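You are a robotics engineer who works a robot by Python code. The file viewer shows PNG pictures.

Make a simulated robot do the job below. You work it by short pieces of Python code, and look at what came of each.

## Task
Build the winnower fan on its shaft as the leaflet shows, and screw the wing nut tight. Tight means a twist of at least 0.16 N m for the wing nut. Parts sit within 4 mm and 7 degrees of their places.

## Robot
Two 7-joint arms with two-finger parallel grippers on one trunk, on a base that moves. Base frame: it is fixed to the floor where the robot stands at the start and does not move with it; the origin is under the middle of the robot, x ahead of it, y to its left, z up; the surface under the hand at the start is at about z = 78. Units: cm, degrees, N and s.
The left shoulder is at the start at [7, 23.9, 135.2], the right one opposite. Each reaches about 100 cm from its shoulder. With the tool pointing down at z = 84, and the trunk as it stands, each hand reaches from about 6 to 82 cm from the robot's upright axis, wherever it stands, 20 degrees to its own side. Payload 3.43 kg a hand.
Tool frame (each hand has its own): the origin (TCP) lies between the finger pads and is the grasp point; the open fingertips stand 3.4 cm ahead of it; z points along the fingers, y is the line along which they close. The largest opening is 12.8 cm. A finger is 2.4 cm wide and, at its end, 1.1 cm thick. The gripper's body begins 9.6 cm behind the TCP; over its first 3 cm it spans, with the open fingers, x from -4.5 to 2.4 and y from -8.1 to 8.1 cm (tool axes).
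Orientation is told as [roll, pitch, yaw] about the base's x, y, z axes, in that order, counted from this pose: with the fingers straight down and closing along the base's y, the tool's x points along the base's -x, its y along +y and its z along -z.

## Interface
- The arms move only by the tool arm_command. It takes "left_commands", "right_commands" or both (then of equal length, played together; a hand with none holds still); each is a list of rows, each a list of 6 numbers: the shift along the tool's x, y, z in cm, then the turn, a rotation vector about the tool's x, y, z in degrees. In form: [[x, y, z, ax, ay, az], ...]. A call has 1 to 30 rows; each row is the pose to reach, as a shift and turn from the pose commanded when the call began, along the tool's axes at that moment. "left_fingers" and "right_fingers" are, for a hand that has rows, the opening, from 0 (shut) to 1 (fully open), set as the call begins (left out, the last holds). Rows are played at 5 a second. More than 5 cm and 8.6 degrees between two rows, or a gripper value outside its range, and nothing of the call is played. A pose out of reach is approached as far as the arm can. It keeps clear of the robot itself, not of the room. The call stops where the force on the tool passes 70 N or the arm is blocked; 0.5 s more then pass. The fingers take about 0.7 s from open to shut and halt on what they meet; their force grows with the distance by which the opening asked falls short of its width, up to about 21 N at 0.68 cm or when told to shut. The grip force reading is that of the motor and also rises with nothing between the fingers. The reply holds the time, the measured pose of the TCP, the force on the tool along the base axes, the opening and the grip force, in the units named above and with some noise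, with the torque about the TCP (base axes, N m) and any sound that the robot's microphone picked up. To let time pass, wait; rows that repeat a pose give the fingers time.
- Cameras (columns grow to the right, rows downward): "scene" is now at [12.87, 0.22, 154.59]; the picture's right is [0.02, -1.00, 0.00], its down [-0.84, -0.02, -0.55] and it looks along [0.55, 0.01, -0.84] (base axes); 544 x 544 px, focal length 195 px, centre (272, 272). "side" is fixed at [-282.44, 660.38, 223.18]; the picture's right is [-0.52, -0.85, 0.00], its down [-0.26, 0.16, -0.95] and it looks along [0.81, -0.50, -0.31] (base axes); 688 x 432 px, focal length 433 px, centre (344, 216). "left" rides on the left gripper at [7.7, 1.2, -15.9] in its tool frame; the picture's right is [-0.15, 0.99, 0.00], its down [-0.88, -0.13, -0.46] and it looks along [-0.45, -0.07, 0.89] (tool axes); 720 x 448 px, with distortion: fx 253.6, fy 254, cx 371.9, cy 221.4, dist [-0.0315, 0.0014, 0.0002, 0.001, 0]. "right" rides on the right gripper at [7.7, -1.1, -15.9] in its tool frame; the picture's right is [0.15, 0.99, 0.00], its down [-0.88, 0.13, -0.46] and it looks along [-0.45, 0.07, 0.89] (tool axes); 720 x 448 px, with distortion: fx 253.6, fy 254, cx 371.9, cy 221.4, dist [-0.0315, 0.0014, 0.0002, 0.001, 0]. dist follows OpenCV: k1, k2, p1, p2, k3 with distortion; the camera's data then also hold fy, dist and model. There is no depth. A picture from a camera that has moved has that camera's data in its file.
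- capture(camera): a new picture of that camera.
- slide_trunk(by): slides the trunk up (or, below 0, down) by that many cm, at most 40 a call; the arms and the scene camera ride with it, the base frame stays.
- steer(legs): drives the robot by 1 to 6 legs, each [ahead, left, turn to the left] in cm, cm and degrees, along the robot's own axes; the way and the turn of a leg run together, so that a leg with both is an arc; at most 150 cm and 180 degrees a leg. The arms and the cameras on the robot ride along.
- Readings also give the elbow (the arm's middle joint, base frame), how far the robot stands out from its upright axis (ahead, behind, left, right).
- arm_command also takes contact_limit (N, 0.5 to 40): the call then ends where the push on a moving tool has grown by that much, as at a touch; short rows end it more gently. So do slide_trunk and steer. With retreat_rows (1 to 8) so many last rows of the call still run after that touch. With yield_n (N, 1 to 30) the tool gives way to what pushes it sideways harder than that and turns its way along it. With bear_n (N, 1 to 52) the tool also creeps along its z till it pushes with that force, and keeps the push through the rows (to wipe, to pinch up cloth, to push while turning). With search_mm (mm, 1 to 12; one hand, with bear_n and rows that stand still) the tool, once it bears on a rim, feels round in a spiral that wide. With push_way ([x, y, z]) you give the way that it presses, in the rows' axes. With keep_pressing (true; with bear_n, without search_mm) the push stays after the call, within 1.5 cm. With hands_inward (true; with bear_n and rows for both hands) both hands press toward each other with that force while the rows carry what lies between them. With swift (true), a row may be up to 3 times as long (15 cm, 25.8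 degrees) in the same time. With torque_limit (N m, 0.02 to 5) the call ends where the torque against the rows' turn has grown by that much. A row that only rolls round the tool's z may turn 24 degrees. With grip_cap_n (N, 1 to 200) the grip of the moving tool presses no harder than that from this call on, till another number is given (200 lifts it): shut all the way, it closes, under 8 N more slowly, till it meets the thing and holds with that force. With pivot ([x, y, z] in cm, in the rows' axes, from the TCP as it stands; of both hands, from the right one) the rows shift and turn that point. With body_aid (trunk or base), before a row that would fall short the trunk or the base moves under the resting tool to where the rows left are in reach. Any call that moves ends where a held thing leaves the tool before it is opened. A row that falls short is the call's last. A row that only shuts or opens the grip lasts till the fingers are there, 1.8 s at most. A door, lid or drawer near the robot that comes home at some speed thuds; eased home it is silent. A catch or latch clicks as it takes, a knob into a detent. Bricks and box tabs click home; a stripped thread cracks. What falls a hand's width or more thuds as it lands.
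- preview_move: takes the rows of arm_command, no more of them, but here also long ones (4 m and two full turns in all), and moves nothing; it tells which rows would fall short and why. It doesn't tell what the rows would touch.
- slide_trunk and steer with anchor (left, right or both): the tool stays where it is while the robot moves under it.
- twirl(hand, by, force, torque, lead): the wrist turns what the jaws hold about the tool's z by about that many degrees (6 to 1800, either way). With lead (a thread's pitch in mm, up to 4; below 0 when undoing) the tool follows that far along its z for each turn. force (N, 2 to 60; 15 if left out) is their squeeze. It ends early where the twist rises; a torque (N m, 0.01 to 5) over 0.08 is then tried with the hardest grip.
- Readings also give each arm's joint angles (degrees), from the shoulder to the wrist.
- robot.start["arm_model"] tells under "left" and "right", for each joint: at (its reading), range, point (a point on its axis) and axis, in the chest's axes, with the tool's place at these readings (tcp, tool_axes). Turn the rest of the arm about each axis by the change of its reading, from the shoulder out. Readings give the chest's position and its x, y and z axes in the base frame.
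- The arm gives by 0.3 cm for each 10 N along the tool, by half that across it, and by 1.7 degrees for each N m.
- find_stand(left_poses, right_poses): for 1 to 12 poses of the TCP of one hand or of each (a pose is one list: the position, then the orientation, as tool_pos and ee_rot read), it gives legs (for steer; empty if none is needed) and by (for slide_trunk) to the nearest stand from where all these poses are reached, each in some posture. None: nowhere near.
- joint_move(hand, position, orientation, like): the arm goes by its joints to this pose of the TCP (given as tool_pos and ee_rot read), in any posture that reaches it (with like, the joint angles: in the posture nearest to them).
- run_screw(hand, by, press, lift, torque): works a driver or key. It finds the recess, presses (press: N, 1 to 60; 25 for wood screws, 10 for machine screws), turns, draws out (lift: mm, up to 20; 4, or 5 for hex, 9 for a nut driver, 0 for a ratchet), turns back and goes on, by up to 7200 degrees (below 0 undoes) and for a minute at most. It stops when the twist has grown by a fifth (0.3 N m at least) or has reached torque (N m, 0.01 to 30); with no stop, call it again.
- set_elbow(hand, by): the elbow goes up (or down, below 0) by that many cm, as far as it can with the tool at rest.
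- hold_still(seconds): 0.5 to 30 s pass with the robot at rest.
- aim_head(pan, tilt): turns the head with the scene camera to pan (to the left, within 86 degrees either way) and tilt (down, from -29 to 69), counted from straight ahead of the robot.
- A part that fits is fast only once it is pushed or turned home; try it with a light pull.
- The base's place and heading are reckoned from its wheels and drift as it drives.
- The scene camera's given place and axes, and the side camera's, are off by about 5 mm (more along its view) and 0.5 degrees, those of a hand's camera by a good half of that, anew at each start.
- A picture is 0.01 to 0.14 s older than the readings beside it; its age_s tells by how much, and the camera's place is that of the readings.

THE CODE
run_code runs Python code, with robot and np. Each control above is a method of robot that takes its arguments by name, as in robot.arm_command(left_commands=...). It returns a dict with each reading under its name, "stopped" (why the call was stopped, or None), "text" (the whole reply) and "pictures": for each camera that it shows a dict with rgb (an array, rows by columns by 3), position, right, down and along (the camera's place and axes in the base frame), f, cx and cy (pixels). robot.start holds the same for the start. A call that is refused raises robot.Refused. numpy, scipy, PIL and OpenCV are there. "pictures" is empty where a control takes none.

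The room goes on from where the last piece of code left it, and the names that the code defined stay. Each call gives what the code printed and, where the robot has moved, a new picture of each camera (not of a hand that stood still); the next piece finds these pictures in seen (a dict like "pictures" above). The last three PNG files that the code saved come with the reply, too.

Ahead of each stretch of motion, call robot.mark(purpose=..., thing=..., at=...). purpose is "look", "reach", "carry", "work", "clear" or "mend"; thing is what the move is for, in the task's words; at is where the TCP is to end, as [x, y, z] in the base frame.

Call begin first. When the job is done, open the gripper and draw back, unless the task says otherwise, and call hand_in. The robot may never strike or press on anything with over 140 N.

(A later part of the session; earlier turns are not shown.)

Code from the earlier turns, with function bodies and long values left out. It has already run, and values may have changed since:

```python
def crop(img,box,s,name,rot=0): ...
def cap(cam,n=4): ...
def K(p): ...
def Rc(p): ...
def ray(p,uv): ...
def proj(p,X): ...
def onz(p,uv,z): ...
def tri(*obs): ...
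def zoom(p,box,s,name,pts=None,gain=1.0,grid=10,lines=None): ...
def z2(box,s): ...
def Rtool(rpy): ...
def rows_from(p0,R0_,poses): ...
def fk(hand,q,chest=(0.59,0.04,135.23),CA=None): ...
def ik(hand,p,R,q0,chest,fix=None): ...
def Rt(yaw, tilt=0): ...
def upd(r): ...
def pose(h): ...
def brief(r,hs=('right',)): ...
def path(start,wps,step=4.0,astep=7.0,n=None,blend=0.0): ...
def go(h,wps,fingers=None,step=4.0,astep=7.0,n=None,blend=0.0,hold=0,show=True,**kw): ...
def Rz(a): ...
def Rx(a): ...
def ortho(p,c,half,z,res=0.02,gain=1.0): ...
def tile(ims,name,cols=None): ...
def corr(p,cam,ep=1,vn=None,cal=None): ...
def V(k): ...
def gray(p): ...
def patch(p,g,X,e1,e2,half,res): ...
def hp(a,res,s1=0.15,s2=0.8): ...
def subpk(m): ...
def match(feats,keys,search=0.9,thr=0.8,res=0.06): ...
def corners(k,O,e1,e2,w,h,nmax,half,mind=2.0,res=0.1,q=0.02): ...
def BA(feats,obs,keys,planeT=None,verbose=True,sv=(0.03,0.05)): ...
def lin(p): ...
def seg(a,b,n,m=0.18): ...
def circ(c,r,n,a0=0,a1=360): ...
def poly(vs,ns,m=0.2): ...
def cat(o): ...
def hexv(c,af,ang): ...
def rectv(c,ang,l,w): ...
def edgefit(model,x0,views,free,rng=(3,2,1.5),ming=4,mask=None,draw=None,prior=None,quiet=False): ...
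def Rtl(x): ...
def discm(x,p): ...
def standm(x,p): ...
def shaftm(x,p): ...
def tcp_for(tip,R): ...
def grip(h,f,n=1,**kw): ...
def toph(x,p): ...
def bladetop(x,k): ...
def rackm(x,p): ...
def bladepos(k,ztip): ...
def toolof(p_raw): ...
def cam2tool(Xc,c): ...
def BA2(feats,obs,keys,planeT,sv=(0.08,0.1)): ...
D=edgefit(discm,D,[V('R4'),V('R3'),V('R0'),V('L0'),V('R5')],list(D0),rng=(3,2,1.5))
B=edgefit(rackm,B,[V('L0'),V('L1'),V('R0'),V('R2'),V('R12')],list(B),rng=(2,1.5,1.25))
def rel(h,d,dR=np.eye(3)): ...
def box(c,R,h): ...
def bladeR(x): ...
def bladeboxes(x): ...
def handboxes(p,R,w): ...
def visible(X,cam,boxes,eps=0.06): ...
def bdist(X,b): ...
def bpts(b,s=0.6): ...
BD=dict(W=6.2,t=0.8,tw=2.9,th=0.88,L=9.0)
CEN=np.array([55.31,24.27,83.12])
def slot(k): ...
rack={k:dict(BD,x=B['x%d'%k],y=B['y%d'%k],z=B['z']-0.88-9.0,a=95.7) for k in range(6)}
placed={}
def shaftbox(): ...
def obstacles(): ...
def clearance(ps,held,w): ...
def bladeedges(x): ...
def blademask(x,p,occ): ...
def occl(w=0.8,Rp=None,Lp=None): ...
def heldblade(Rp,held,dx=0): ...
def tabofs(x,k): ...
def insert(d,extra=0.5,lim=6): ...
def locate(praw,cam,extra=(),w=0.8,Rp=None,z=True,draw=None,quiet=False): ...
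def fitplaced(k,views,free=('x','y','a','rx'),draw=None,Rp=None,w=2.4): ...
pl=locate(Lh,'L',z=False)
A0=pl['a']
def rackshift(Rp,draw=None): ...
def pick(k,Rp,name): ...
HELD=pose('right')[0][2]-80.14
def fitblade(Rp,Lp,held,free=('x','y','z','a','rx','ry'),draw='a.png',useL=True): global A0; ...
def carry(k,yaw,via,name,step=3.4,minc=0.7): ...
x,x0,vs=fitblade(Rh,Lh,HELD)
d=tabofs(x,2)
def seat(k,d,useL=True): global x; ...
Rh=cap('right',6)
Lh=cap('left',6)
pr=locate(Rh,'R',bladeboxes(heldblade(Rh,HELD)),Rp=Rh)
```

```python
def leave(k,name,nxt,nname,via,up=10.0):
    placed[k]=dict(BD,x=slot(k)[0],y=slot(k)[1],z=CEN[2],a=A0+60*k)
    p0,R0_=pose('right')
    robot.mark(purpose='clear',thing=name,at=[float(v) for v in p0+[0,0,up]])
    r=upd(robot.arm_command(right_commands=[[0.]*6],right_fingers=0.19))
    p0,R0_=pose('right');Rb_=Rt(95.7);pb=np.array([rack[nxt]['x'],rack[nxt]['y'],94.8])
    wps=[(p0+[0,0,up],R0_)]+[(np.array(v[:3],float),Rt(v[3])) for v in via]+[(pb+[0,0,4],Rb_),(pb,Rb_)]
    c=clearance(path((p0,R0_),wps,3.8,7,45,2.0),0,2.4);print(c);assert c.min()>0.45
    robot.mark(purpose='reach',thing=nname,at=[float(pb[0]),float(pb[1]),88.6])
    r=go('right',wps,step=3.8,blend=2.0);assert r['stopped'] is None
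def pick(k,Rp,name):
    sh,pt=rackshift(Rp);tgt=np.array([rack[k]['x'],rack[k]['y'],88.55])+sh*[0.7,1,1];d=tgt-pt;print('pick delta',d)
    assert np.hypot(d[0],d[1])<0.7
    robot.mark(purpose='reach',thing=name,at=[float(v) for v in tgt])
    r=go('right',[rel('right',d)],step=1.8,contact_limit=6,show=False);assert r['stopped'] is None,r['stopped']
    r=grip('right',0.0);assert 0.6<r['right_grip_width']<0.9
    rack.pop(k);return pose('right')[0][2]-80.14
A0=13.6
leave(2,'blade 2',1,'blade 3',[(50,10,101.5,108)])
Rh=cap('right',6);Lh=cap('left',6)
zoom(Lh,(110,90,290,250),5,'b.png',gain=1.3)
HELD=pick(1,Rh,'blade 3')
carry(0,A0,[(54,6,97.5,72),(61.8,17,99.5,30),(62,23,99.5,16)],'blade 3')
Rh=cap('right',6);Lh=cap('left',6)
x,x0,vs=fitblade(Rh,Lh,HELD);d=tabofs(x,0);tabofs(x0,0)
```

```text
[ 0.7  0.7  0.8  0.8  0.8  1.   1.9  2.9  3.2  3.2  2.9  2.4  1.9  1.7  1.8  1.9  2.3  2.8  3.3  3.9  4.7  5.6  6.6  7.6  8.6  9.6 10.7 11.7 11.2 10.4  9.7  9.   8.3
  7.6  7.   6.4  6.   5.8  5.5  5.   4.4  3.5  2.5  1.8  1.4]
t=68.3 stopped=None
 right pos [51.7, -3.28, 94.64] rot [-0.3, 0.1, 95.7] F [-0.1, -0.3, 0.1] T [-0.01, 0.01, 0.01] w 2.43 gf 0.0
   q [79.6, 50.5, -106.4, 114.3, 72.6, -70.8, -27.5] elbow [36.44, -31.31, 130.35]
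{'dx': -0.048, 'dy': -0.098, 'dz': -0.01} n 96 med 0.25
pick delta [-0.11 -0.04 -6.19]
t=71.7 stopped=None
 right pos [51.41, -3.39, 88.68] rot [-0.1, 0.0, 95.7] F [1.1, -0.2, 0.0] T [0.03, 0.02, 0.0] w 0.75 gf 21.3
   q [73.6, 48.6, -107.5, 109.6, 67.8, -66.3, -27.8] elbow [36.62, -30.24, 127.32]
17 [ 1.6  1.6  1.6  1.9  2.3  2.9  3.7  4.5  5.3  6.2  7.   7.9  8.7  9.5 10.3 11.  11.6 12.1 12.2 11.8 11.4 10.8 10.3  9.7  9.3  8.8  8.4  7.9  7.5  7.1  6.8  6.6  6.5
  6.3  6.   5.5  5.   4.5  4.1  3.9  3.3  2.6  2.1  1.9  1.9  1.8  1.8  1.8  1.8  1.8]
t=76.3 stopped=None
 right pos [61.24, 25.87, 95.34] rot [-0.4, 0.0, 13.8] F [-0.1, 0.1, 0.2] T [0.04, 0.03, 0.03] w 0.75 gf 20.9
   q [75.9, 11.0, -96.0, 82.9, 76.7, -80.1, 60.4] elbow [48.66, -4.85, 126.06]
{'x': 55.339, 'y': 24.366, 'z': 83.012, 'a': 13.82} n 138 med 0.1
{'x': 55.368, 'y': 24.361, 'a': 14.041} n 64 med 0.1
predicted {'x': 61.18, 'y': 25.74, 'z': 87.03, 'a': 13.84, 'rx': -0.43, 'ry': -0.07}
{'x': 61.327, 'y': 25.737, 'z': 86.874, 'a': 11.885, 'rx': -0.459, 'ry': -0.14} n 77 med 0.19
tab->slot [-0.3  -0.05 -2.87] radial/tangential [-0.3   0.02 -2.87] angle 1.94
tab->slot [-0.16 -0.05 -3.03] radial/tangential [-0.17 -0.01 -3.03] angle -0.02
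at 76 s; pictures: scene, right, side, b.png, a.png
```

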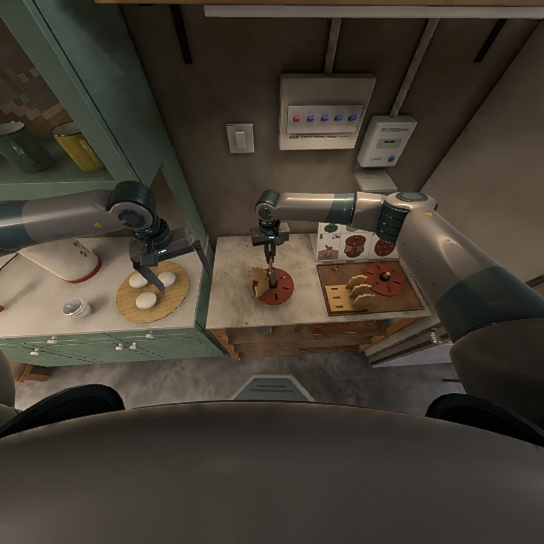

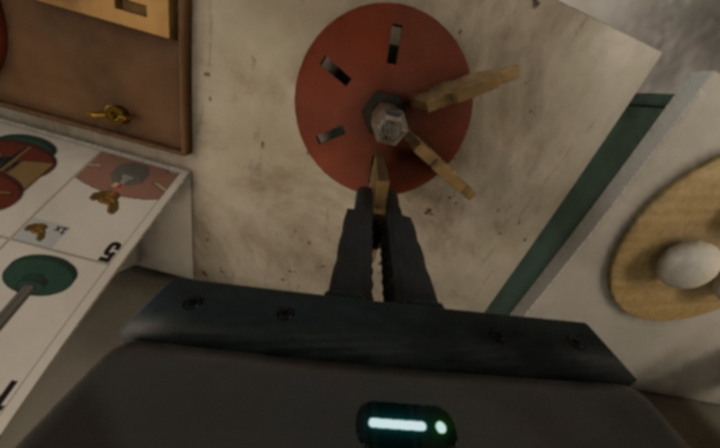

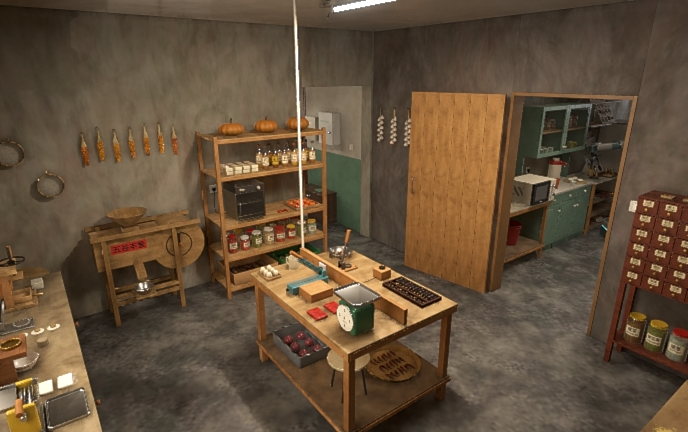

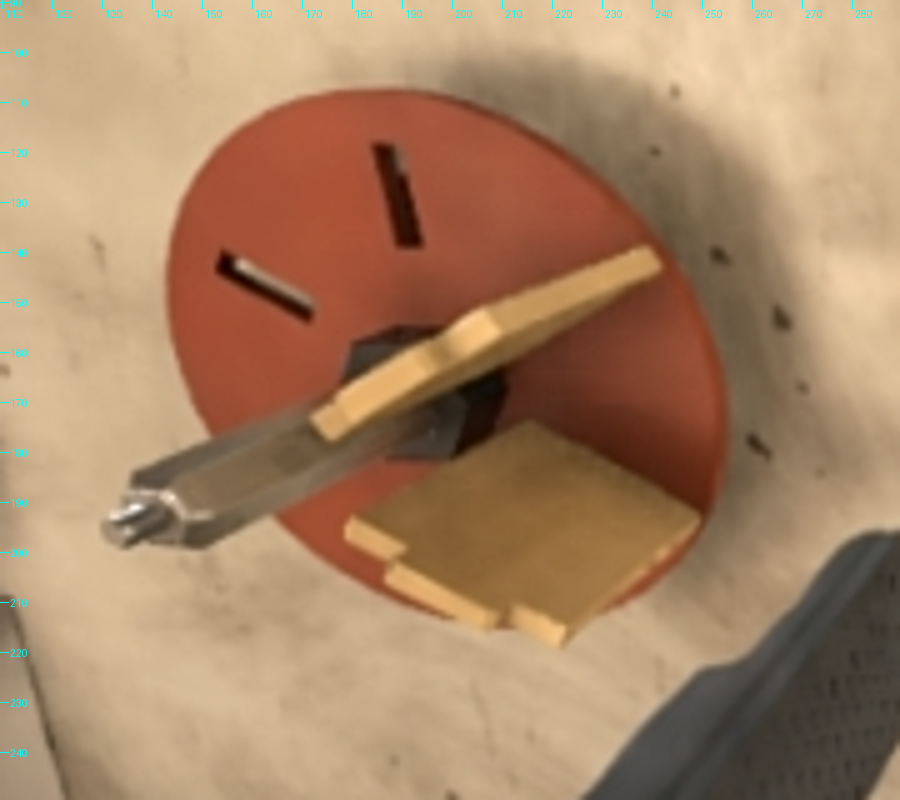

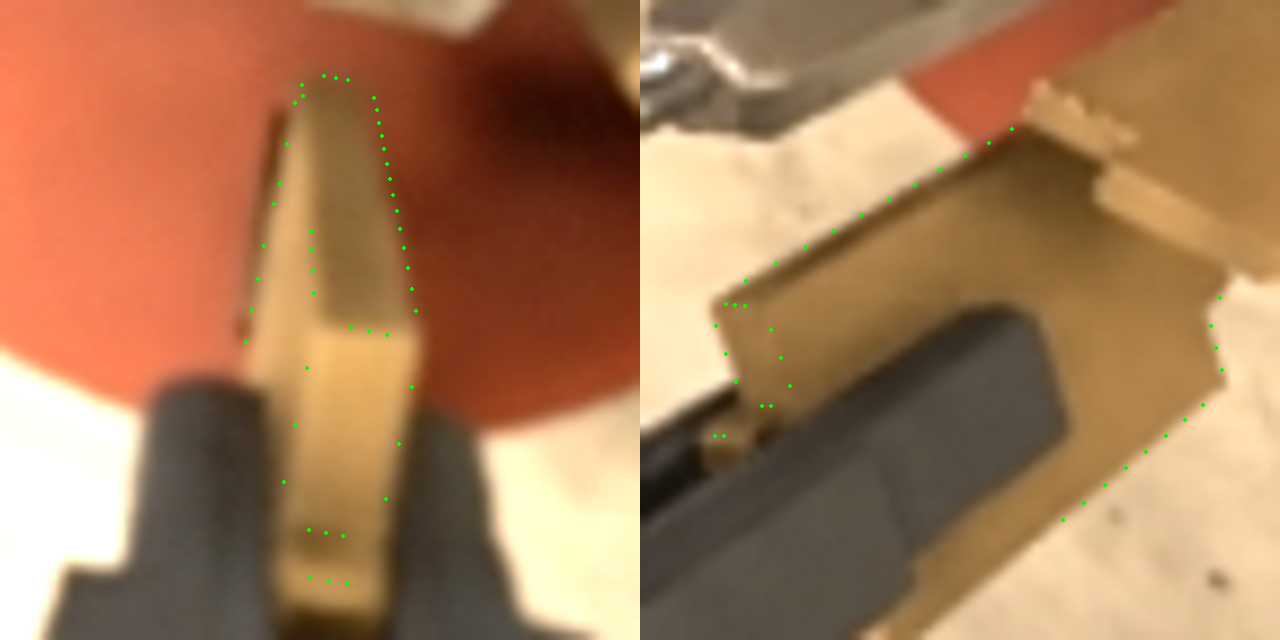

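```python
fitblade.__defaults__=(('x','y','z','ry'),'a.png',True)
x,x0,vs=fitblade(Rh,Lh,HELD);d=tabofs(x,0)
short=seat(0,d)
Rh=cap('right',6);Lh=cap('left',6)
pr=locate(Rh,'R',bladeboxes(heldblade(Rh,HELD)),Rp=Rh);print('shoulder z',heldblade(Rh,HELD)['z']+pr['shift'][2])
```

```text
{'x': 55.339, 'y': 24.366, 'z': 83.012, 'a': 13.82} n 138 med 0.1
{'x': 55.368, 'y': 24.361, 'a': 14.041} n 64 med 0.1
predicted {'x': 61.18, 'y': 25.74, 'z': 87.03, 'a': 13.84, 'rx': -0.43, 'ry': -0.07}
{'x': 61.328, 'y': 25.812, 'z': 86.92, 'ry': -0.308} n 74 med 0.31
tab->slot [-0.31 -0.13 -2.92] radial/tangential [-0.33 -0.05 -2.92] angle -0.02
{'x': 55.344, 'y': 24.265, 'z': 82.981, 'a': 13.907} n 122 med 0.14
{'x': 55.373, 'y': 24.36, 'a': 14.065} n 63 med 0.1
predicted {'x': 60.73, 'y': 25.39, 'z': 84.36, 'a': 13.88, 'rx': -0.39, 'ry': 0.03}
{'x': 60.781, 'y': 25.458, 'z': 84.205, 'ry': 0.349} n 51 med 0.25
tab->slot [ 0.25  0.24 -0.2 ] radial/tangential [ 0.3   0.17 -0.2 ] angle 0.02
tab->slot [ 0.29  0.3  -0.36] radial/tangential [ 0.36  0.22 -0.36] angle 0.02
Traceback (most recent call last):
  File "code42", line 4, in <module>
    short=seat(0,d)
  File "code40", line 9, in seat
    assert np.hypot(d[0],d[1])<0.3
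           ^^^^^^^^^^^^^^^^^^^^^^^
AssertionError
at 78 s; pictures: scene, right, side, a.png
```

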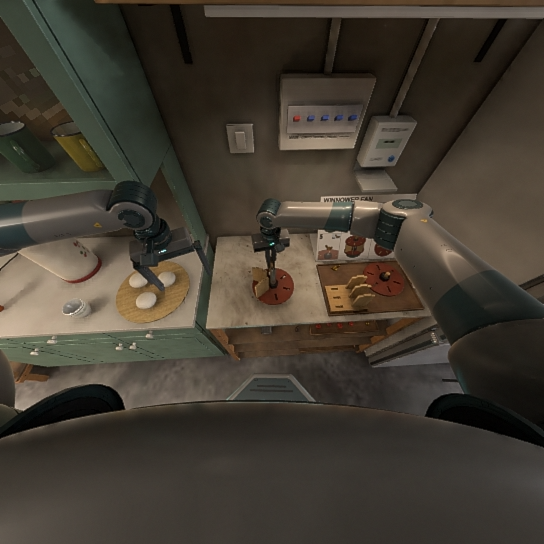

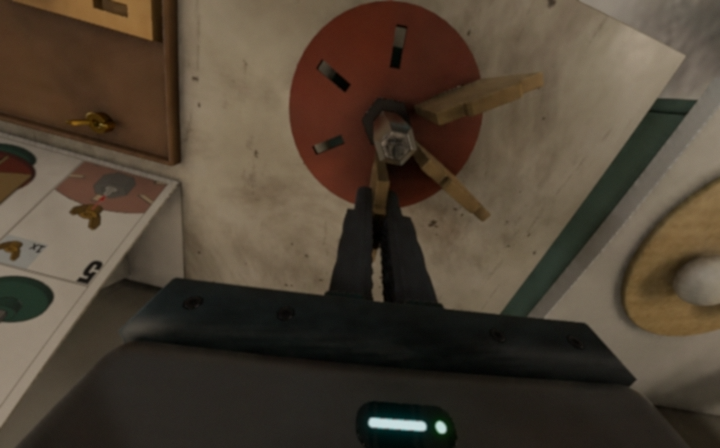

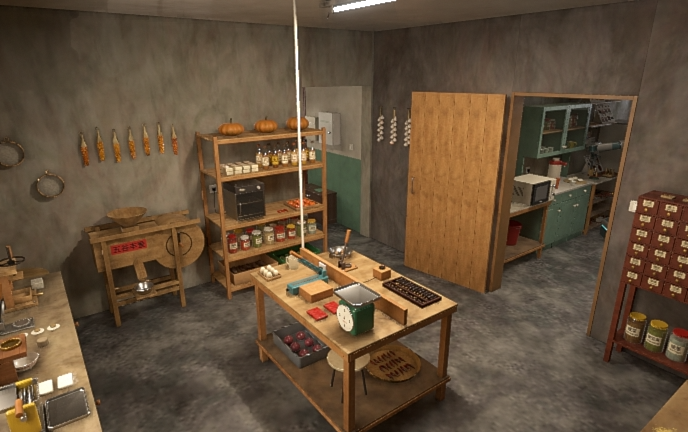

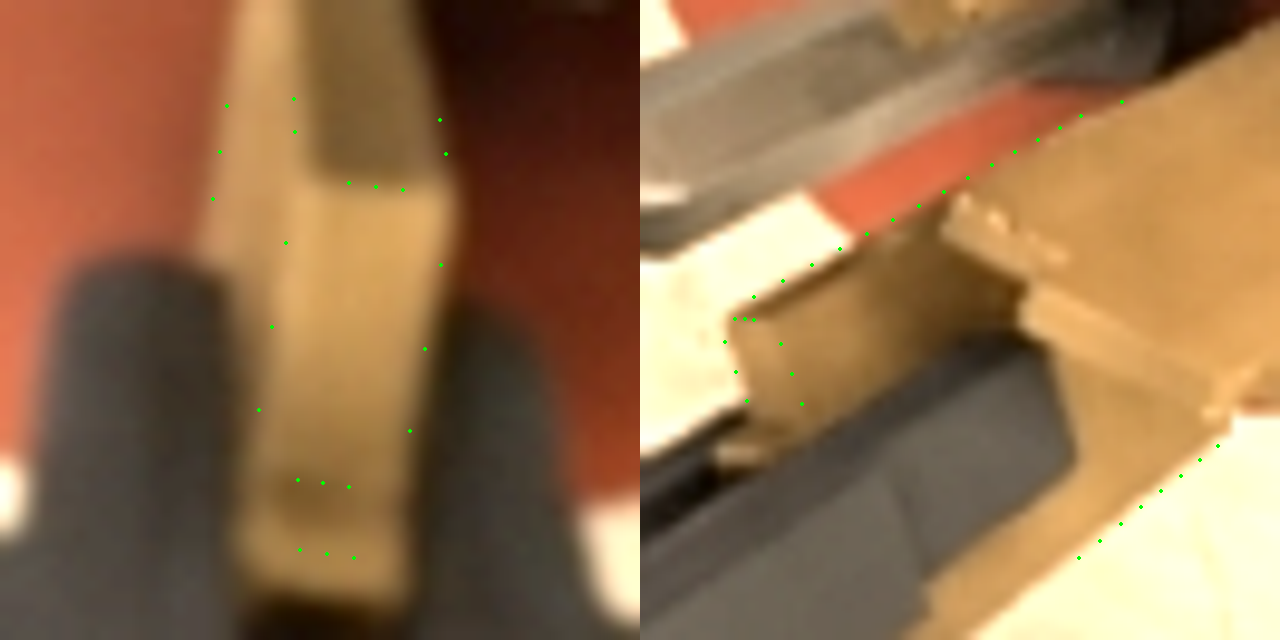

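```python
r=go('right',[rel('right',[0.19,0.2,0.0])],n=2)
Rh=cap('right',6);Lh=cap('left',6)
x,x0,vs=fitblade(Rh,Lh,HELD);d=tabofs(x,0);d0=tabofs(x0,0)
```

```text
t=78.7 stopped=None
 right pos [60.98, 25.74, 92.74] rot [-0.4, 0.0, 13.8] F [0.8, -0.1, 0.0] T [-0.01, 0.0, 0.0] w 0.75 gf 21.2
   q [73.6, 10.6, -96.7, 81.4, 74.8, -78.5, 59.8] elbow [48.17, -4.9, 124.4]
{'x': 55.341, 'y': 24.44, 'z': 83.084, 'a': 13.826} n 119 med 0.12
{'x': 55.368, 'y': 24.375, 'a': 14.057} n 62 med 0.12
predicted {'x': 60.94, 'y': 25.61, 'z': 84.32, 'a': 13.85, 'rx': -0.39, 'ry': -0.02}
{'x': 60.875, 'y': 25.646, 'z': 84.087, 'ry': 1.095} n 48 med 0.23
tab->slot [ 0.17  0.04 -0.09] radial/tangential [ 0.17  0.   -0.09] angle -0.02
tab->slot [ 0.09  0.08 -0.32] radial/tangential [ 0.11  0.05 -0.32] angle -0.02
at 79 s; pictures: scene, side, a.png
```

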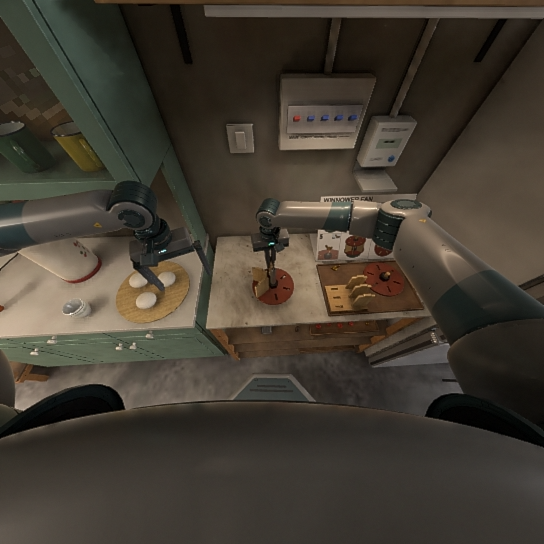

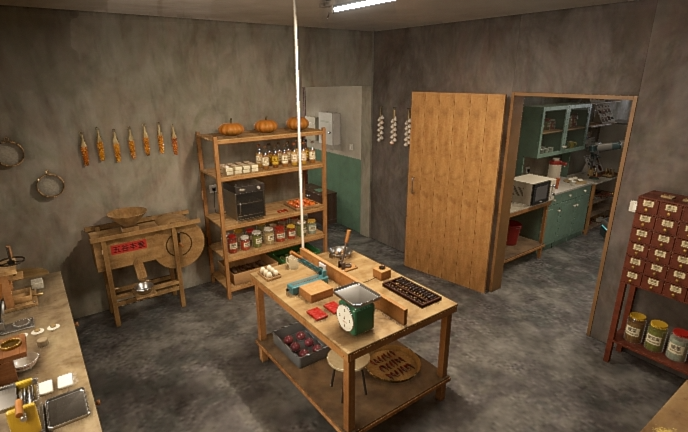

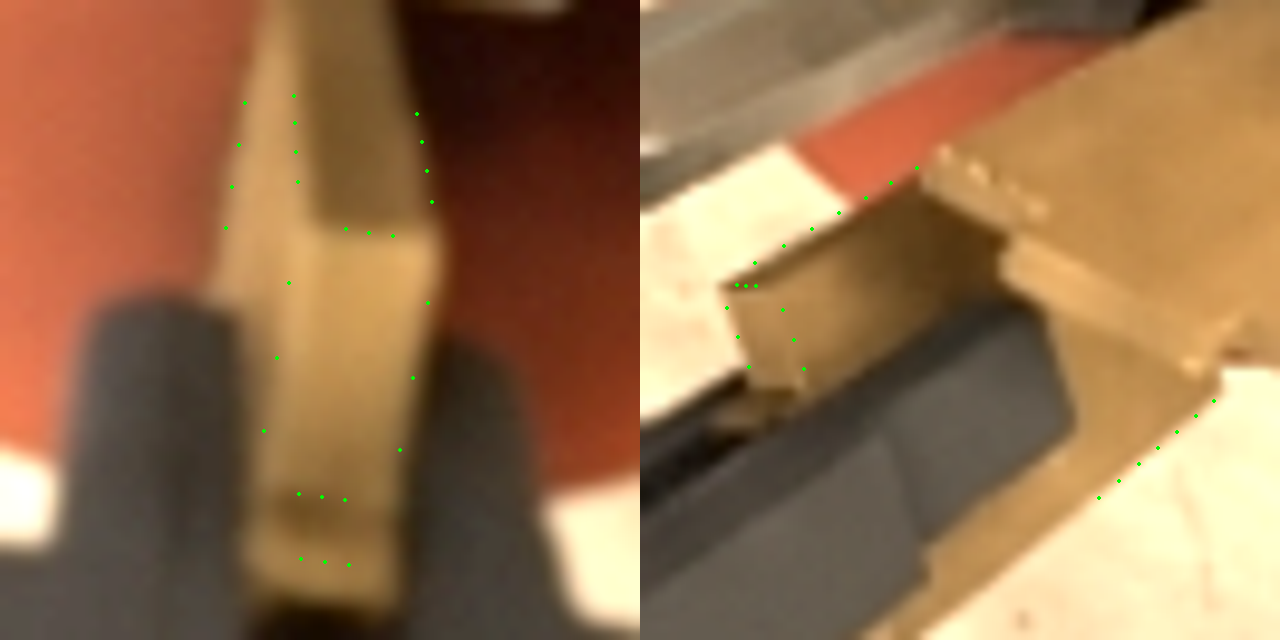

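```python
r=insert(np.array([0.02,0.02,-0.25]))
Rh=cap('right',6);Lh=cap('left',6)
pr=locate(Rh,'R',bladeboxes(heldblade(Rh,HELD)),Rp=Rh);print('shoulder z',heldblade(Rh,HELD)['z']+pr['shift'][2],'TCP expected',CEN[2]+HELD)
```

```text
t=81.2 stopped=stopped in row 9 (right hand): the force on the tool changed by as much as was asked; the commanded pose now lies on the row's line, as far along as the tool got
 right pos [61.05, 25.68, 91.62] rot [-0.3, 0.1, 13.9] F [-0.5, 0.7, 1.0] T [0.02, 0.05, 0.05] w 0.75 gf 20.8
   q [72.7, 10.3, -96.8, 80.3, 74.2, -77.9, 59.1] elbow [47.84, -4.89, 123.83]
went down 1.12 seated at 1.13
{'x': 55.229, 'y': 24.185, 'z': 82.968, 'a': 13.878} n 120 med 0.13
shoulder z 83.28033512511877 TCP expected 91.66000000000001
at 81 s; pictures: scene, right, side
```

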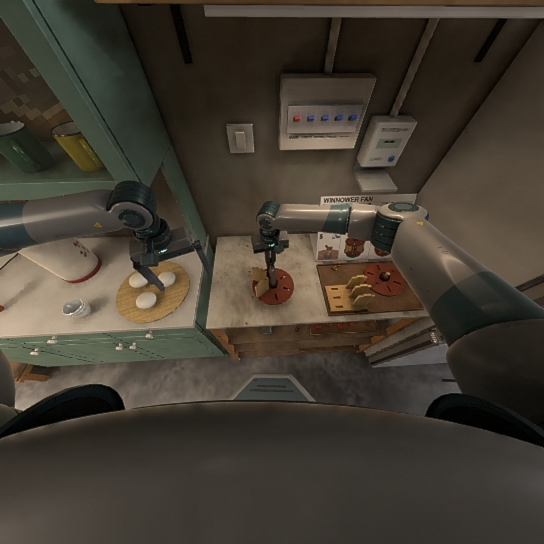

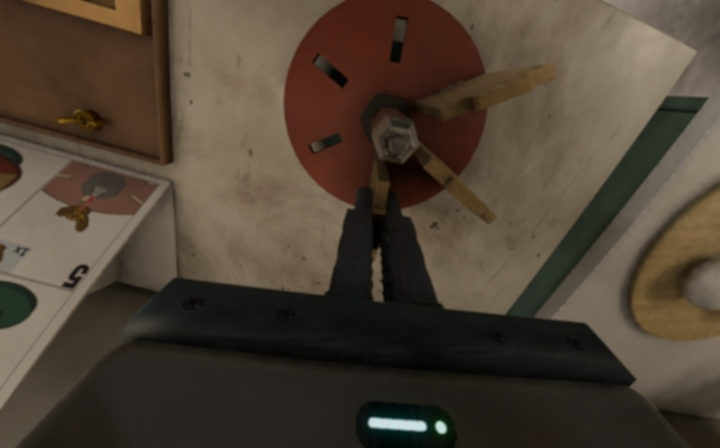

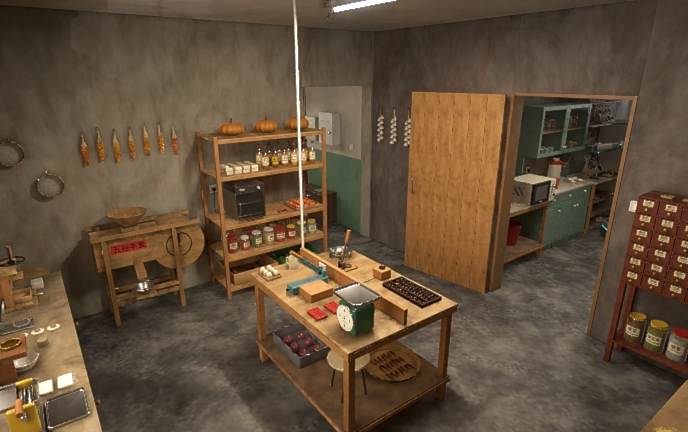

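```python
A0=13.9
leave(0,'blade 3',4,'blade 4',[(59,12,101.5,42),(54,-4,100.5,80)],up=8.5)
Rh=cap('right',6);Lh=cap('left',6)
zoom(Lh,(110,90,290,250),5,'b.png',gain=1.3)
HELD=pick(4,Rh,'blade 4')
carry(4,A0+60,[(52,-3,96,92),(52.3,8,98.5,82),(53,14.5,99,76)],'blade 4')
Rh=cap('right',6);Lh=cap('left',6)
x,x0,vs=fitblade(Rh,Lh,HELD);d=tabofs(x,4);tabofs(x0,4)
locate(Rh,'R',bladeboxes(x0),Rp=Rh,draw='c.png')
```

```text
[ 0.7  0.7  0.7  0.7  0.9  1.9  2.9  3.2  2.7  2.2  1.8  2.3  3.3  4.2  5.1  6.   7.   8.   9.   9.9 10.7 11.6 12.5 13.5 13.9 13.1 12.3 11.6 10.9 10.2  9.6  9.1  8.6
  8.   7.5  6.9  6.4  6.   5.8  5.4  4.8  4.   2.8  1.8  1.4]
t=86.5 stopped=None
 right pos [51.9, -10.84, 94.43] rot [-0.1, -0.4, 95.0] F [0.0, -0.6, 0.0] T [-0.01, 0.0, 0.0] w 2.46 gf 0.0
   q [75.6, 59.1, -101.4, 111.4, 73.6, -70.5, -38.9] elbow [31.46, -35.22, 130.1]
{'dx': -0.129, 'dy': -0.168, 'dz': 0.024} n 54 med 0.31
pick delta [ 0.45 -0.43 -5.9 ]
t=90.1 stopped=None
 right pos [52.35, -11.44, 88.71] rot [0.0, -0.3, 95.5] F [0.5, 0.2, -0.4] T [0.02, 0.0, 0.05] w 0.75 gf 20.7
   q [71.6, 56.6, -104.1, 105.5, 70.8, -64.5, -40.7] elbow [32.19, -34.4, 127.68]
14 [ 1.   1.   1.   1.1  1.5  1.9  2.1  2.1  2.1  2.1  2.4  2.6  3.   3.2  3.2  3.4  3.8  4.2  4.7  5.3  6.   6.6  7.3  8.   8.7  9.5 10.2 11.  11.7 12.5 11.8 11.  10.2
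  9.4  8.6  7.8  7.   6.2  5.4  4.6  3.8  3.   2.4  1.9  1.5  1.4  1.3  1.3  1.3  1.3]
t=94.2 stopped=None
 right pos [53.7, 18.8, 95.33] rot [-0.2, -0.1, 73.7] F [0.2, -0.4, -0.1] T [-0.03, -0.01, -0.01] w 0.75 gf 20.9
   q [75.6, 22.9, -98.1, 104.2, 73.0, -80.1, 10.3] elbow [46.61, -14.04, 125.89]
{'x': 55.318, 'y': 24.314, 'z': 82.984, 'a': 13.704} n 64 med 0.11
{'x': 55.273, 'y': 24.453, 'a': 13.981} n 58 med 0.13
predicted {'x': 53.83, 'y': 18.77, 'z': 86.97, 'a': 73.64, 'rx': -0.28, 'ry': -0.11}
{'x': 53.848, 'y': 18.916, 'z': 86.911, 'ry': 0.245} n 109 med 0.25
tab->slot [-0.19 -0.3  -2.91] radial/tangential [ 0.34 -0.1  -2.91] angle 0.06
tab->slot [-0.18 -0.16 -2.97] radial/tangential [ 0.2  -0.13 -2.97] angle 0.06
{'x': 55.318, 'y': 24.314, 'z': 82.984, 'a': 13.704} n 64 med 0.11
at 94 s; pictures: scene, right, side, b.png, a.png, c.png
```

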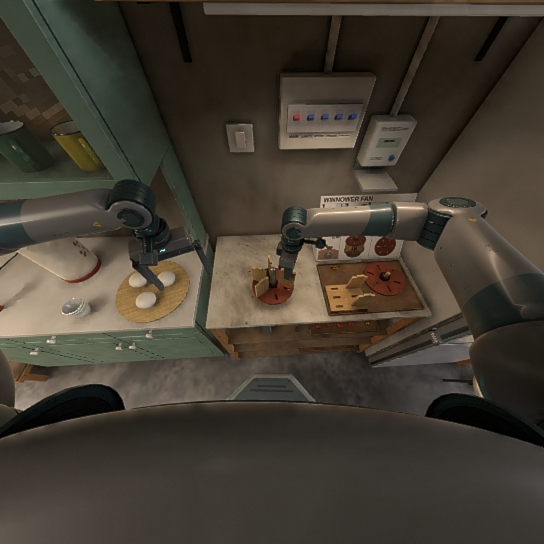

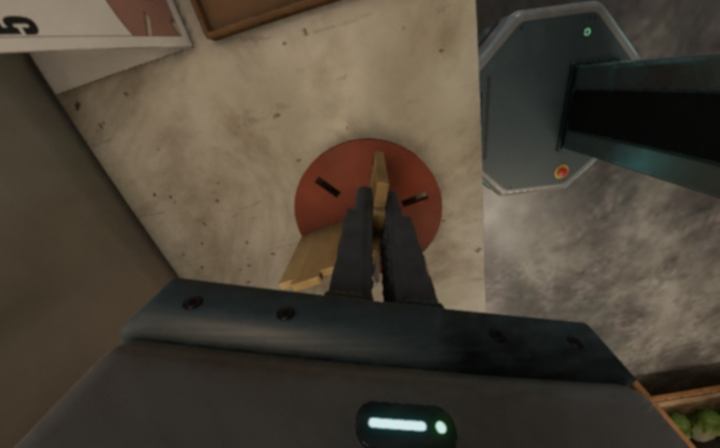

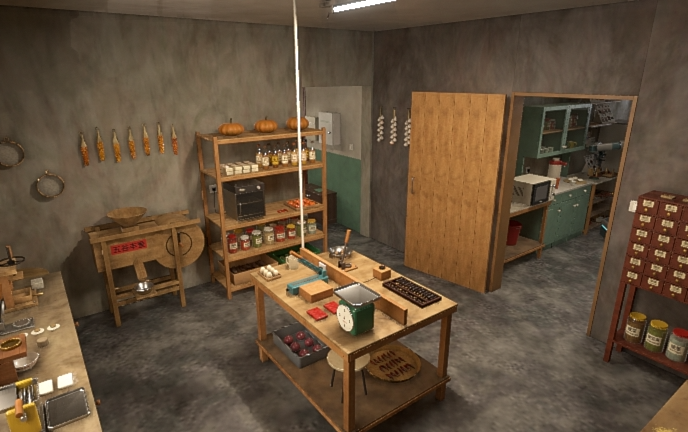

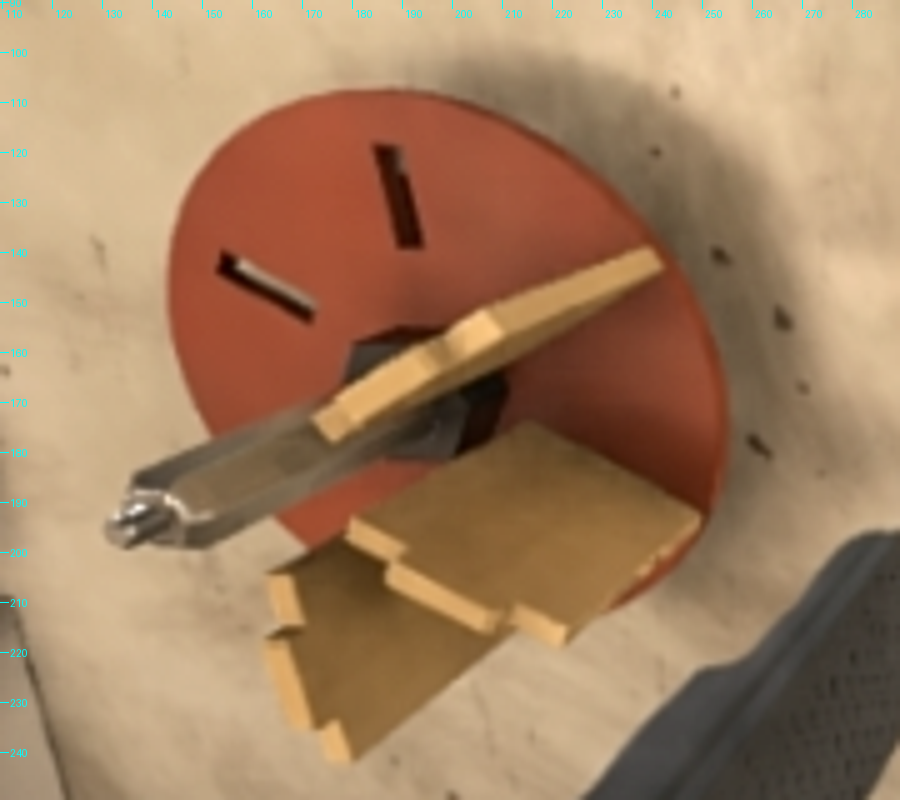

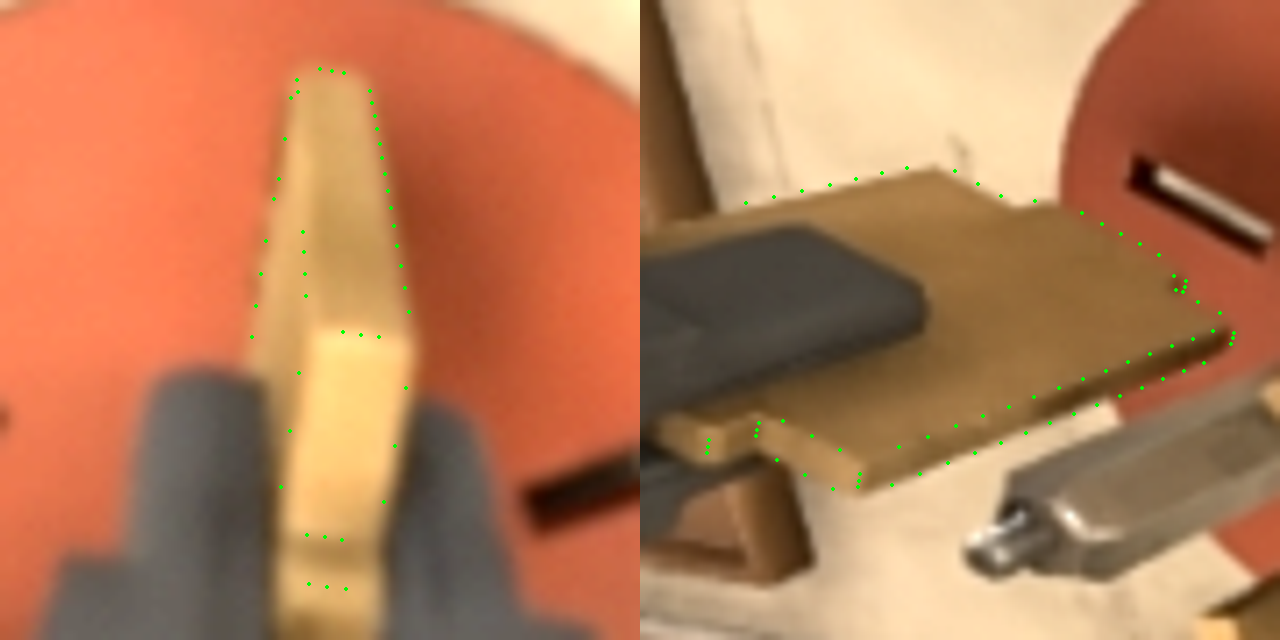

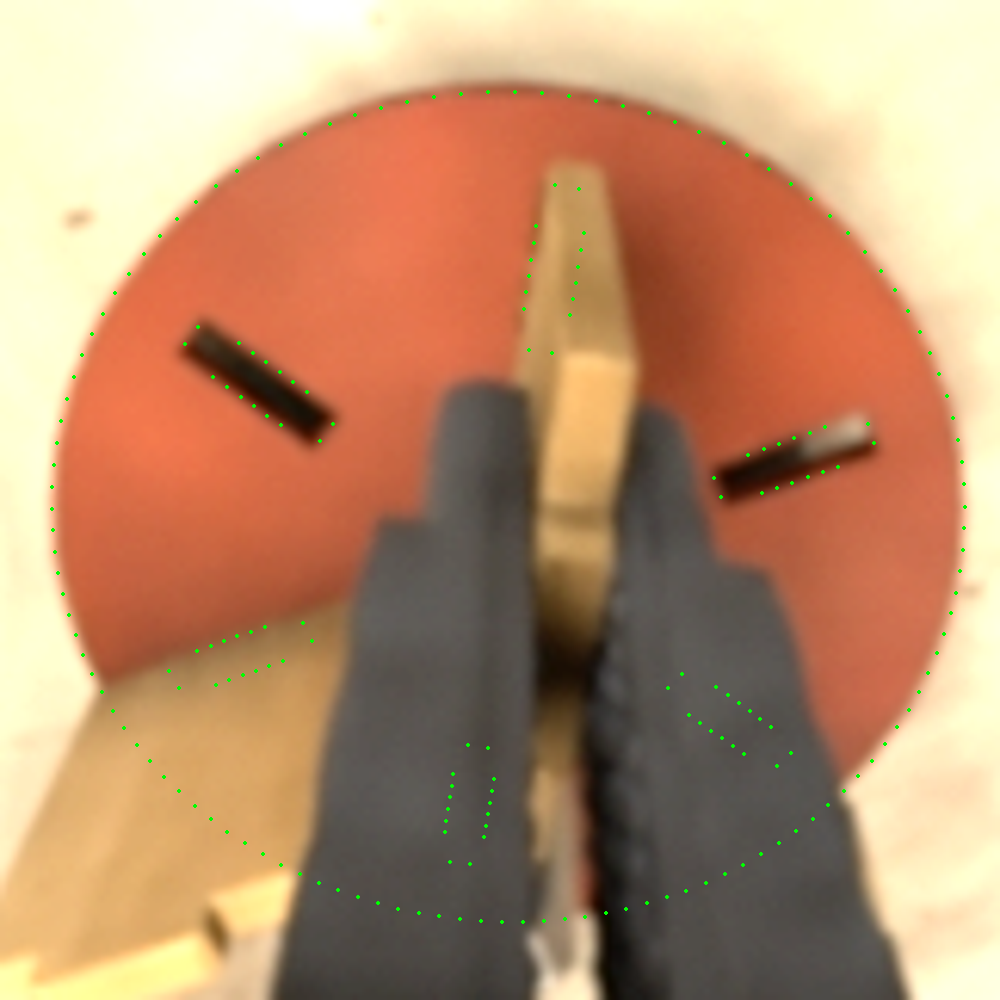

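```python
def seat(k,d,x1,x01):
    off=np.array([x1['x']-x01['x'],x1['y']-x01['y'],0])
    p0,R0_=pose('right');resid=(p0-slot(k))*[1,1,0];dz=d[2]+0.55;d=d+0.4*resid
    assert np.hypot(d[0],d[1])<0.8
    r=go('right',[(p0+[d[0],d[1],dz*0.6],R0_),(p0+[d[0],d[1],dz],R0_)],step=0.7,show=False)
    Rh=cap('right',6);Lh=cap('left',6)
    x,x0,vs=fitblade(Rh,Lh,HELD);d=tabofs(x,k);d0=tabofs(x0,k)-off;print('by prediction',d0)
    assert np.linalg.norm((d-d0)[:2])<0.16
    d=(d+d0)/2;assert np.hypot(d[0],d[1])<0.45
    if np.hypot(d[0],d[1])>0.16:
        p0,R0_=pose('right');dz=-d[2]+BD['th']
        zs=[0.03,0.08,0.15]+list(np.arange(0.3,dz+0.51,0.2));fr=[0.5,0.9]+[0.9]*len(zs)
        r=upd(robot.arm_command(right_commands=rows_from(p0,R0_,[(p0+[d[0]*f,d[1]*f,-z],R0_) for z,f in zip(zs,fr)]),contact_limit=6));brief(r)
    else: r=insert(d*[0.8,0.8,1])
    print('TCP z',r['right_tool_pos'][2],'expected',round(CEN[2]+HELD,2))
    return r['right_tool_pos'][2]-(CEN[2]+HELD)
short=seat(4,d,x,x0)
Rh=cap('right',6);Lh=cap('left',6)
pr=locate(Rh,'R',bladeboxes(heldblade(Rh,HELD)),Rp=Rh);print('shoulder z',heldblade(Rh,HELD)['z']+pr['shift'][2])
zoom(Lh,(110,90,290,250),5,'b.png',gain=1.3)
```

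```text
{'x': 55.117, 'y': 24.351, 'z': 82.96, 'a': 14.125} n 56 med 0.1
{'x': 55.277, 'y': 24.458, 'a': 14.093} n 50 med 0.11
predicted {'x': 53.81, 'y': 18.26, 'z': 84.62, 'a': 73.72, 'rx': -0.18, 'ry': -0.13}
{'x': 53.832, 'y': 18.407, 'z': 84.52, 'ry': 0.252} n 103 med 0.26
tab->slot [-0.13  0.2  -0.52] radial/tangential [-0.16 -0.18 -0.52] angle 0.41
tab->slot [-0.12  0.34 -0.62] radial/tangential [-0.3  -0.21 -0.62] angle 0.41
by prediction [-0.14  0.2  -0.62]
t=98.5 stopped=stopped in row 12 (right hand): the force on the tool changed by as much as was asked; the commanded pose now lies on the row's line, as far along as the tool got
 right pos [53.56, 18.49, 91.67] rot [-0.1, 0.0, 73.7] F [-0.6, 0.2, 0.8] T [-0.01, 0.02, 0.02] w 0.75 gf 21.6
   q [72.8, 22.5, -100.3, 101.7, 70.2, -77.1, 9.5] elbow [46.26, -13.56, 123.68]
TCP z 91.67 expected 91.69
{'x': 55.321, 'y': 24.345, 'z': 82.93, 'a': 14.216} n 56 med 0.08
shoulder z 83.23271042497839
at 99 s; pictures: scene, right, side, a.png, b.png
```

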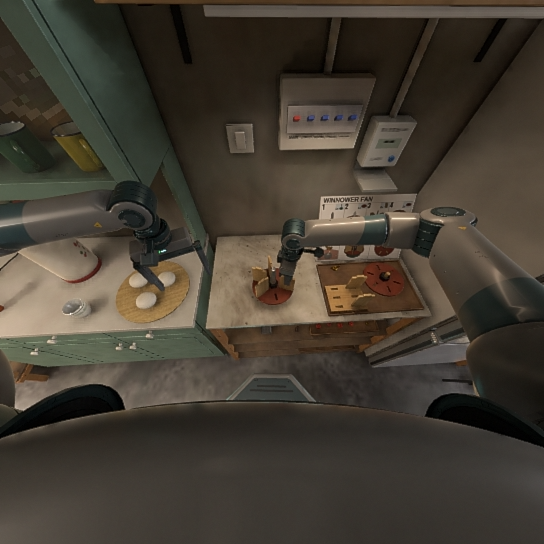

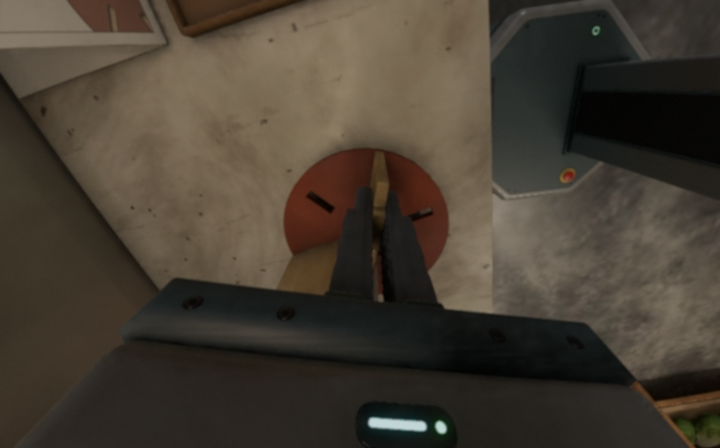

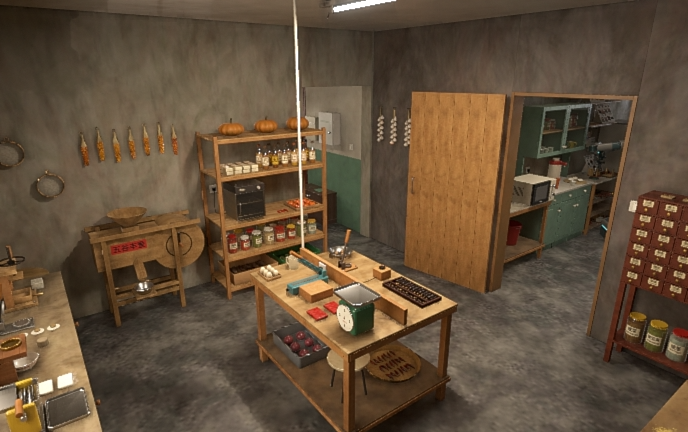

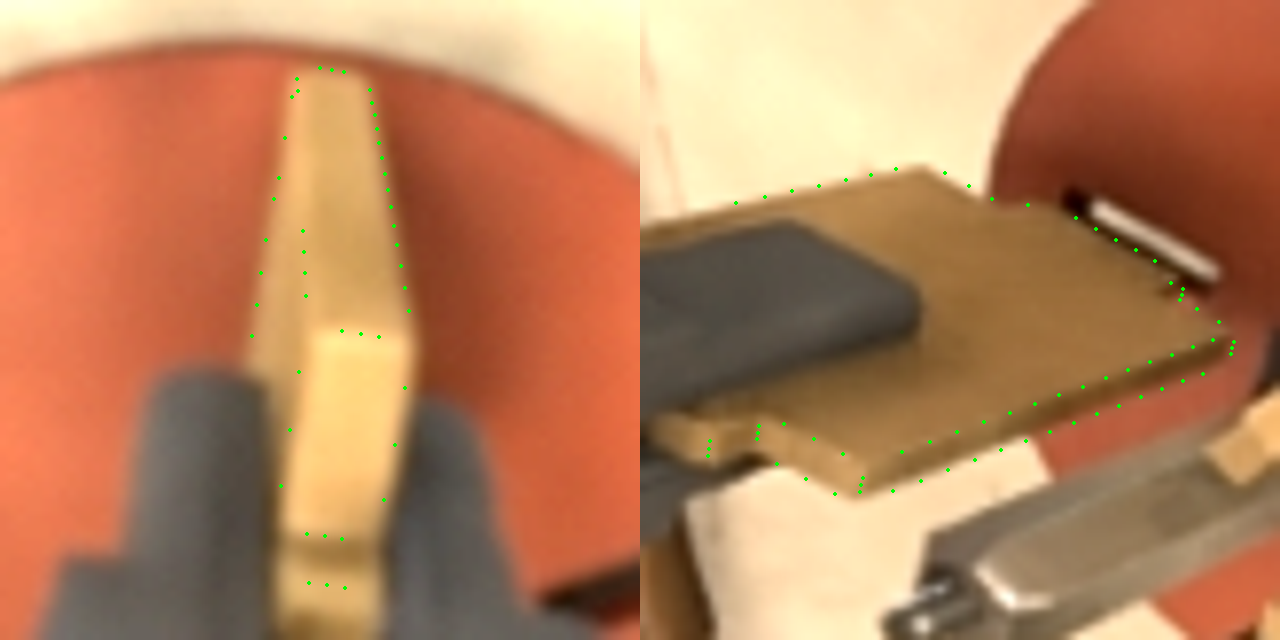

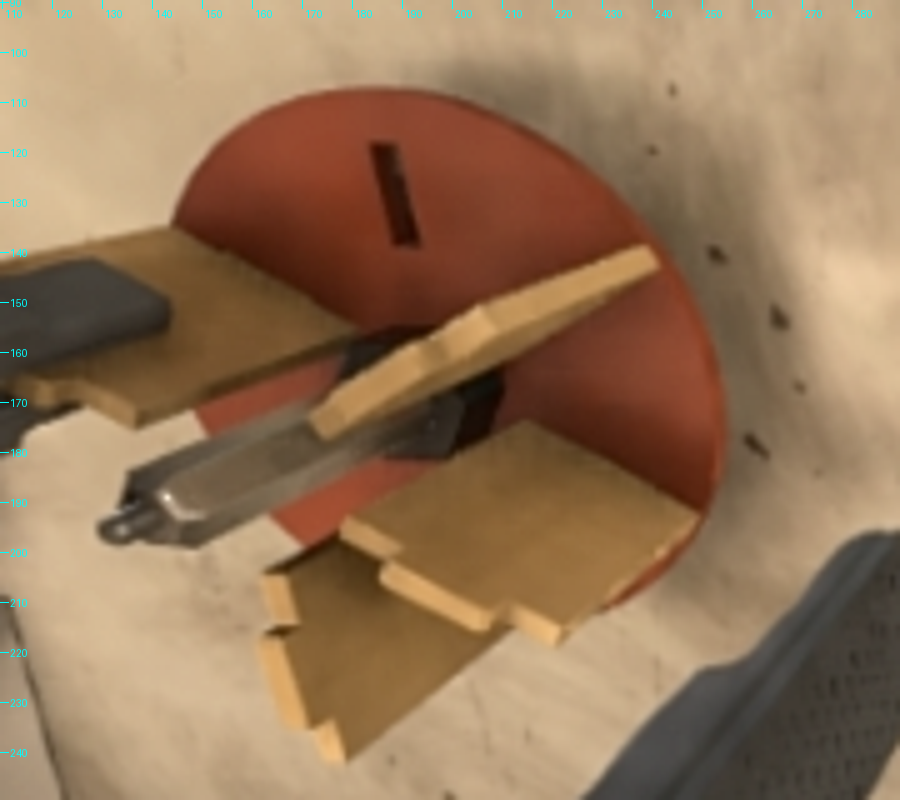

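```python
def locate(praw,cam,extra=(),w=0.8,Rp=None,z=True,draw=None,quiet=False):
    p=corr(praw,cam);oc=occl(w,Rp)+list(extra)
    Xr,Tr=circ((0,0,0),D['R'],120);near=(Xr[:,:2]*(p['position'][:2]-CEN[:2]-Xr[:,:2])).sum(1)>0
    Xr[near,2]=-0.88
    def m(x,q):
        o=[(Xr,Tr)]
        for k in range(6):
            if k in placed: continue
            a=x['a']+60*k;o.append(poly(rectv(Rz(a)@[D['r'],0,0],a,3.06,0.86),[6,2],0.25))
        for k in placed:
            a=x['a']+60*k;o.append(poly(rectv(Rz(a)@[D['r'],0,9.86],a,2.88,0.8),[5,1],0.3))
        X,T=cat(o);return X+[x['x'],x['y'],x['z']],T
    def mk(q,X,uv):
        top=X[:,2]>CEN[2]+5;v=np.ones(len(X),bool)
        v[~top]=visible(X[~top]+[0,0,.03],q['position'],oc,-0.15)
        v[top]=visible(X[top]+[0,0,.45],q['position'],oc,-0.15)
        return v
    x=edgefit(m,dict(x=CEN[0],y=CEN[1],z=CEN[2],a=A0),[p],['x','y','z','a'] if z else ['x','y','a'],rng=(5,3,2,1.5,1.5),mask=mk,draw=draw,prior={'z':(CEN[2]-0.12,0.08),'a':(A0,0.3)} if z else {'a':(A0,0.3)},quiet=quiet)
    c=np.array([x['x'],x['y'],x['z']]);q=dict(p);q['position']=p['position']-c+CEN;q['shift']=CEN-c;q['Z']=np.eye(3);q['c']=c;q['a']=x['a']
    return q
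A0=14.1
leave(4,'blade 4',3,'blade 5',[(50.5,3,100,86)],up=7.5)
Rh=cap('right',6);Lh=cap('left',6)
pl=locate(Lh,'L',z=False,draw='b.png');A0=pl['a']
HELD=pick(3,Rh,'blade 5')
carry(3,A0,[(47.2,-3,96,88),(45,9,98.5,50),(45.2,20.5,99,20)],'blade 5')
Rh=cap('right',6);Lh=cap('left',6)
x,x0,vs=fitblade(Rh,Lh,HELD);d=tabofs(x,3);tabofs(x0,3)
locate(Rh,'R',bladeboxes(x0),Rp=Rh,draw='c.png')
```

```text
[ 0.6  0.6  0.6  0.6  0.6  0.6  1.2  1.9  2.4  2.7  2.9  3.   3.4  4.   4.4  4.9  5.6  6.3  7.1  7.9  8.7  9.6 10.5 11.4 12.  11.4 10.7 10.1  9.3  8.6  8.   7.5  7.
  6.4  6.   5.6  5.5  5.4  5.2  4.7  4.1  3.3  2.4  1.7  1.4]
t=103.1 stopped=None
 right pos [48.42, -11.53, 94.94] rot [0.0, -0.1, 95.5] F [-1.0, 1.2, 0.5] T [0.0, -0.01, -0.01] w 2.45 gf 0.1
   q [76.4, 62.6, -103.4, 117.5, 71.7, -70.6, -36.5] elbow [29.27, -36.87, 130.96]
{'x': 55.4, 'y': 24.243, 'a': 13.56} n 128 med 0.17
{'dx': 0.01, 'dy': -0.099, 'dz': 0.009} n 41 med 0.18
pick delta [-0.27 -0.09 -6.43]
t=106.8 stopped=None
 right pos [47.99, -11.46, 88.37] rot [0.0, -0.2, 95.5] F [-0.1, 0.5, 0.0] T [0.01, -0.01, 0.01] w 0.74 gf 21.3
   q [69.6, 60.0, -104.7, 112.3, 66.3, -64.8, -36.3] elbow [29.89, -35.82, 127.43]
19 [ 5.4  5.4  5.4  5.5  5.7  5.9  6.1  6.5  6.9  7.2  7.7  8.2  8.8  9.2  9.7 10.3 10.9 11.5 11.9 11.3 10.7 10.2  9.6  9.   8.5  8.   7.5  7.1  6.6  6.   5.6  5.1  4.8
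  4.7  4.6  4.7  4.9  5.   5.2  5.3  5.1  4.7  4.   3.2  2.5  2.1  1.8  1.8  1.8  1.8]
t=111.3 stopped=None
 right pos [49.48, 22.95, 94.73] rot [0.0, -0.2, 13.7] F [0.1, -0.3, -1.0] T [-0.02, -0.02, 0.03] w 0.74 gf 20.8
   q [68.4, 18.7, -91.9, 107.7, 67.4, -87.9, 76.2] elbow [45.93, -10.78, 121.32]
{'x': 55.212, 'y': 24.233, 'z': 82.903, 'a': 13.696} n 63 med 0.11
{'x': 55.46, 'y': 24.157, 'a': 13.205} n 99 med 0.14
predicted {'x': 49.53, 'y': 22.99, 'z': 86.82, 'a': 13.74, 'rx': -0.03, 'ry': -0.12}
{'x': 49.437, 'y': 22.97, 'z': 86.849, 'ry': -0.124} n 99 med 0.12
tab->slot [ 0.15 -0.1  -2.85] radial/tangential [-0.12  0.13 -2.85] angle -0.04
tab->slot [ 0.06 -0.11 -2.82] radial/tangential [-0.03  0.12 -2.82] angle -0.04
{'x': 55.212, 'y': 24.234, 'z': 82.901, 'a': 13.718} n 63 med 0.11
at 111 s; pictures: scene, right, side, b.png, a.png, c.png
```

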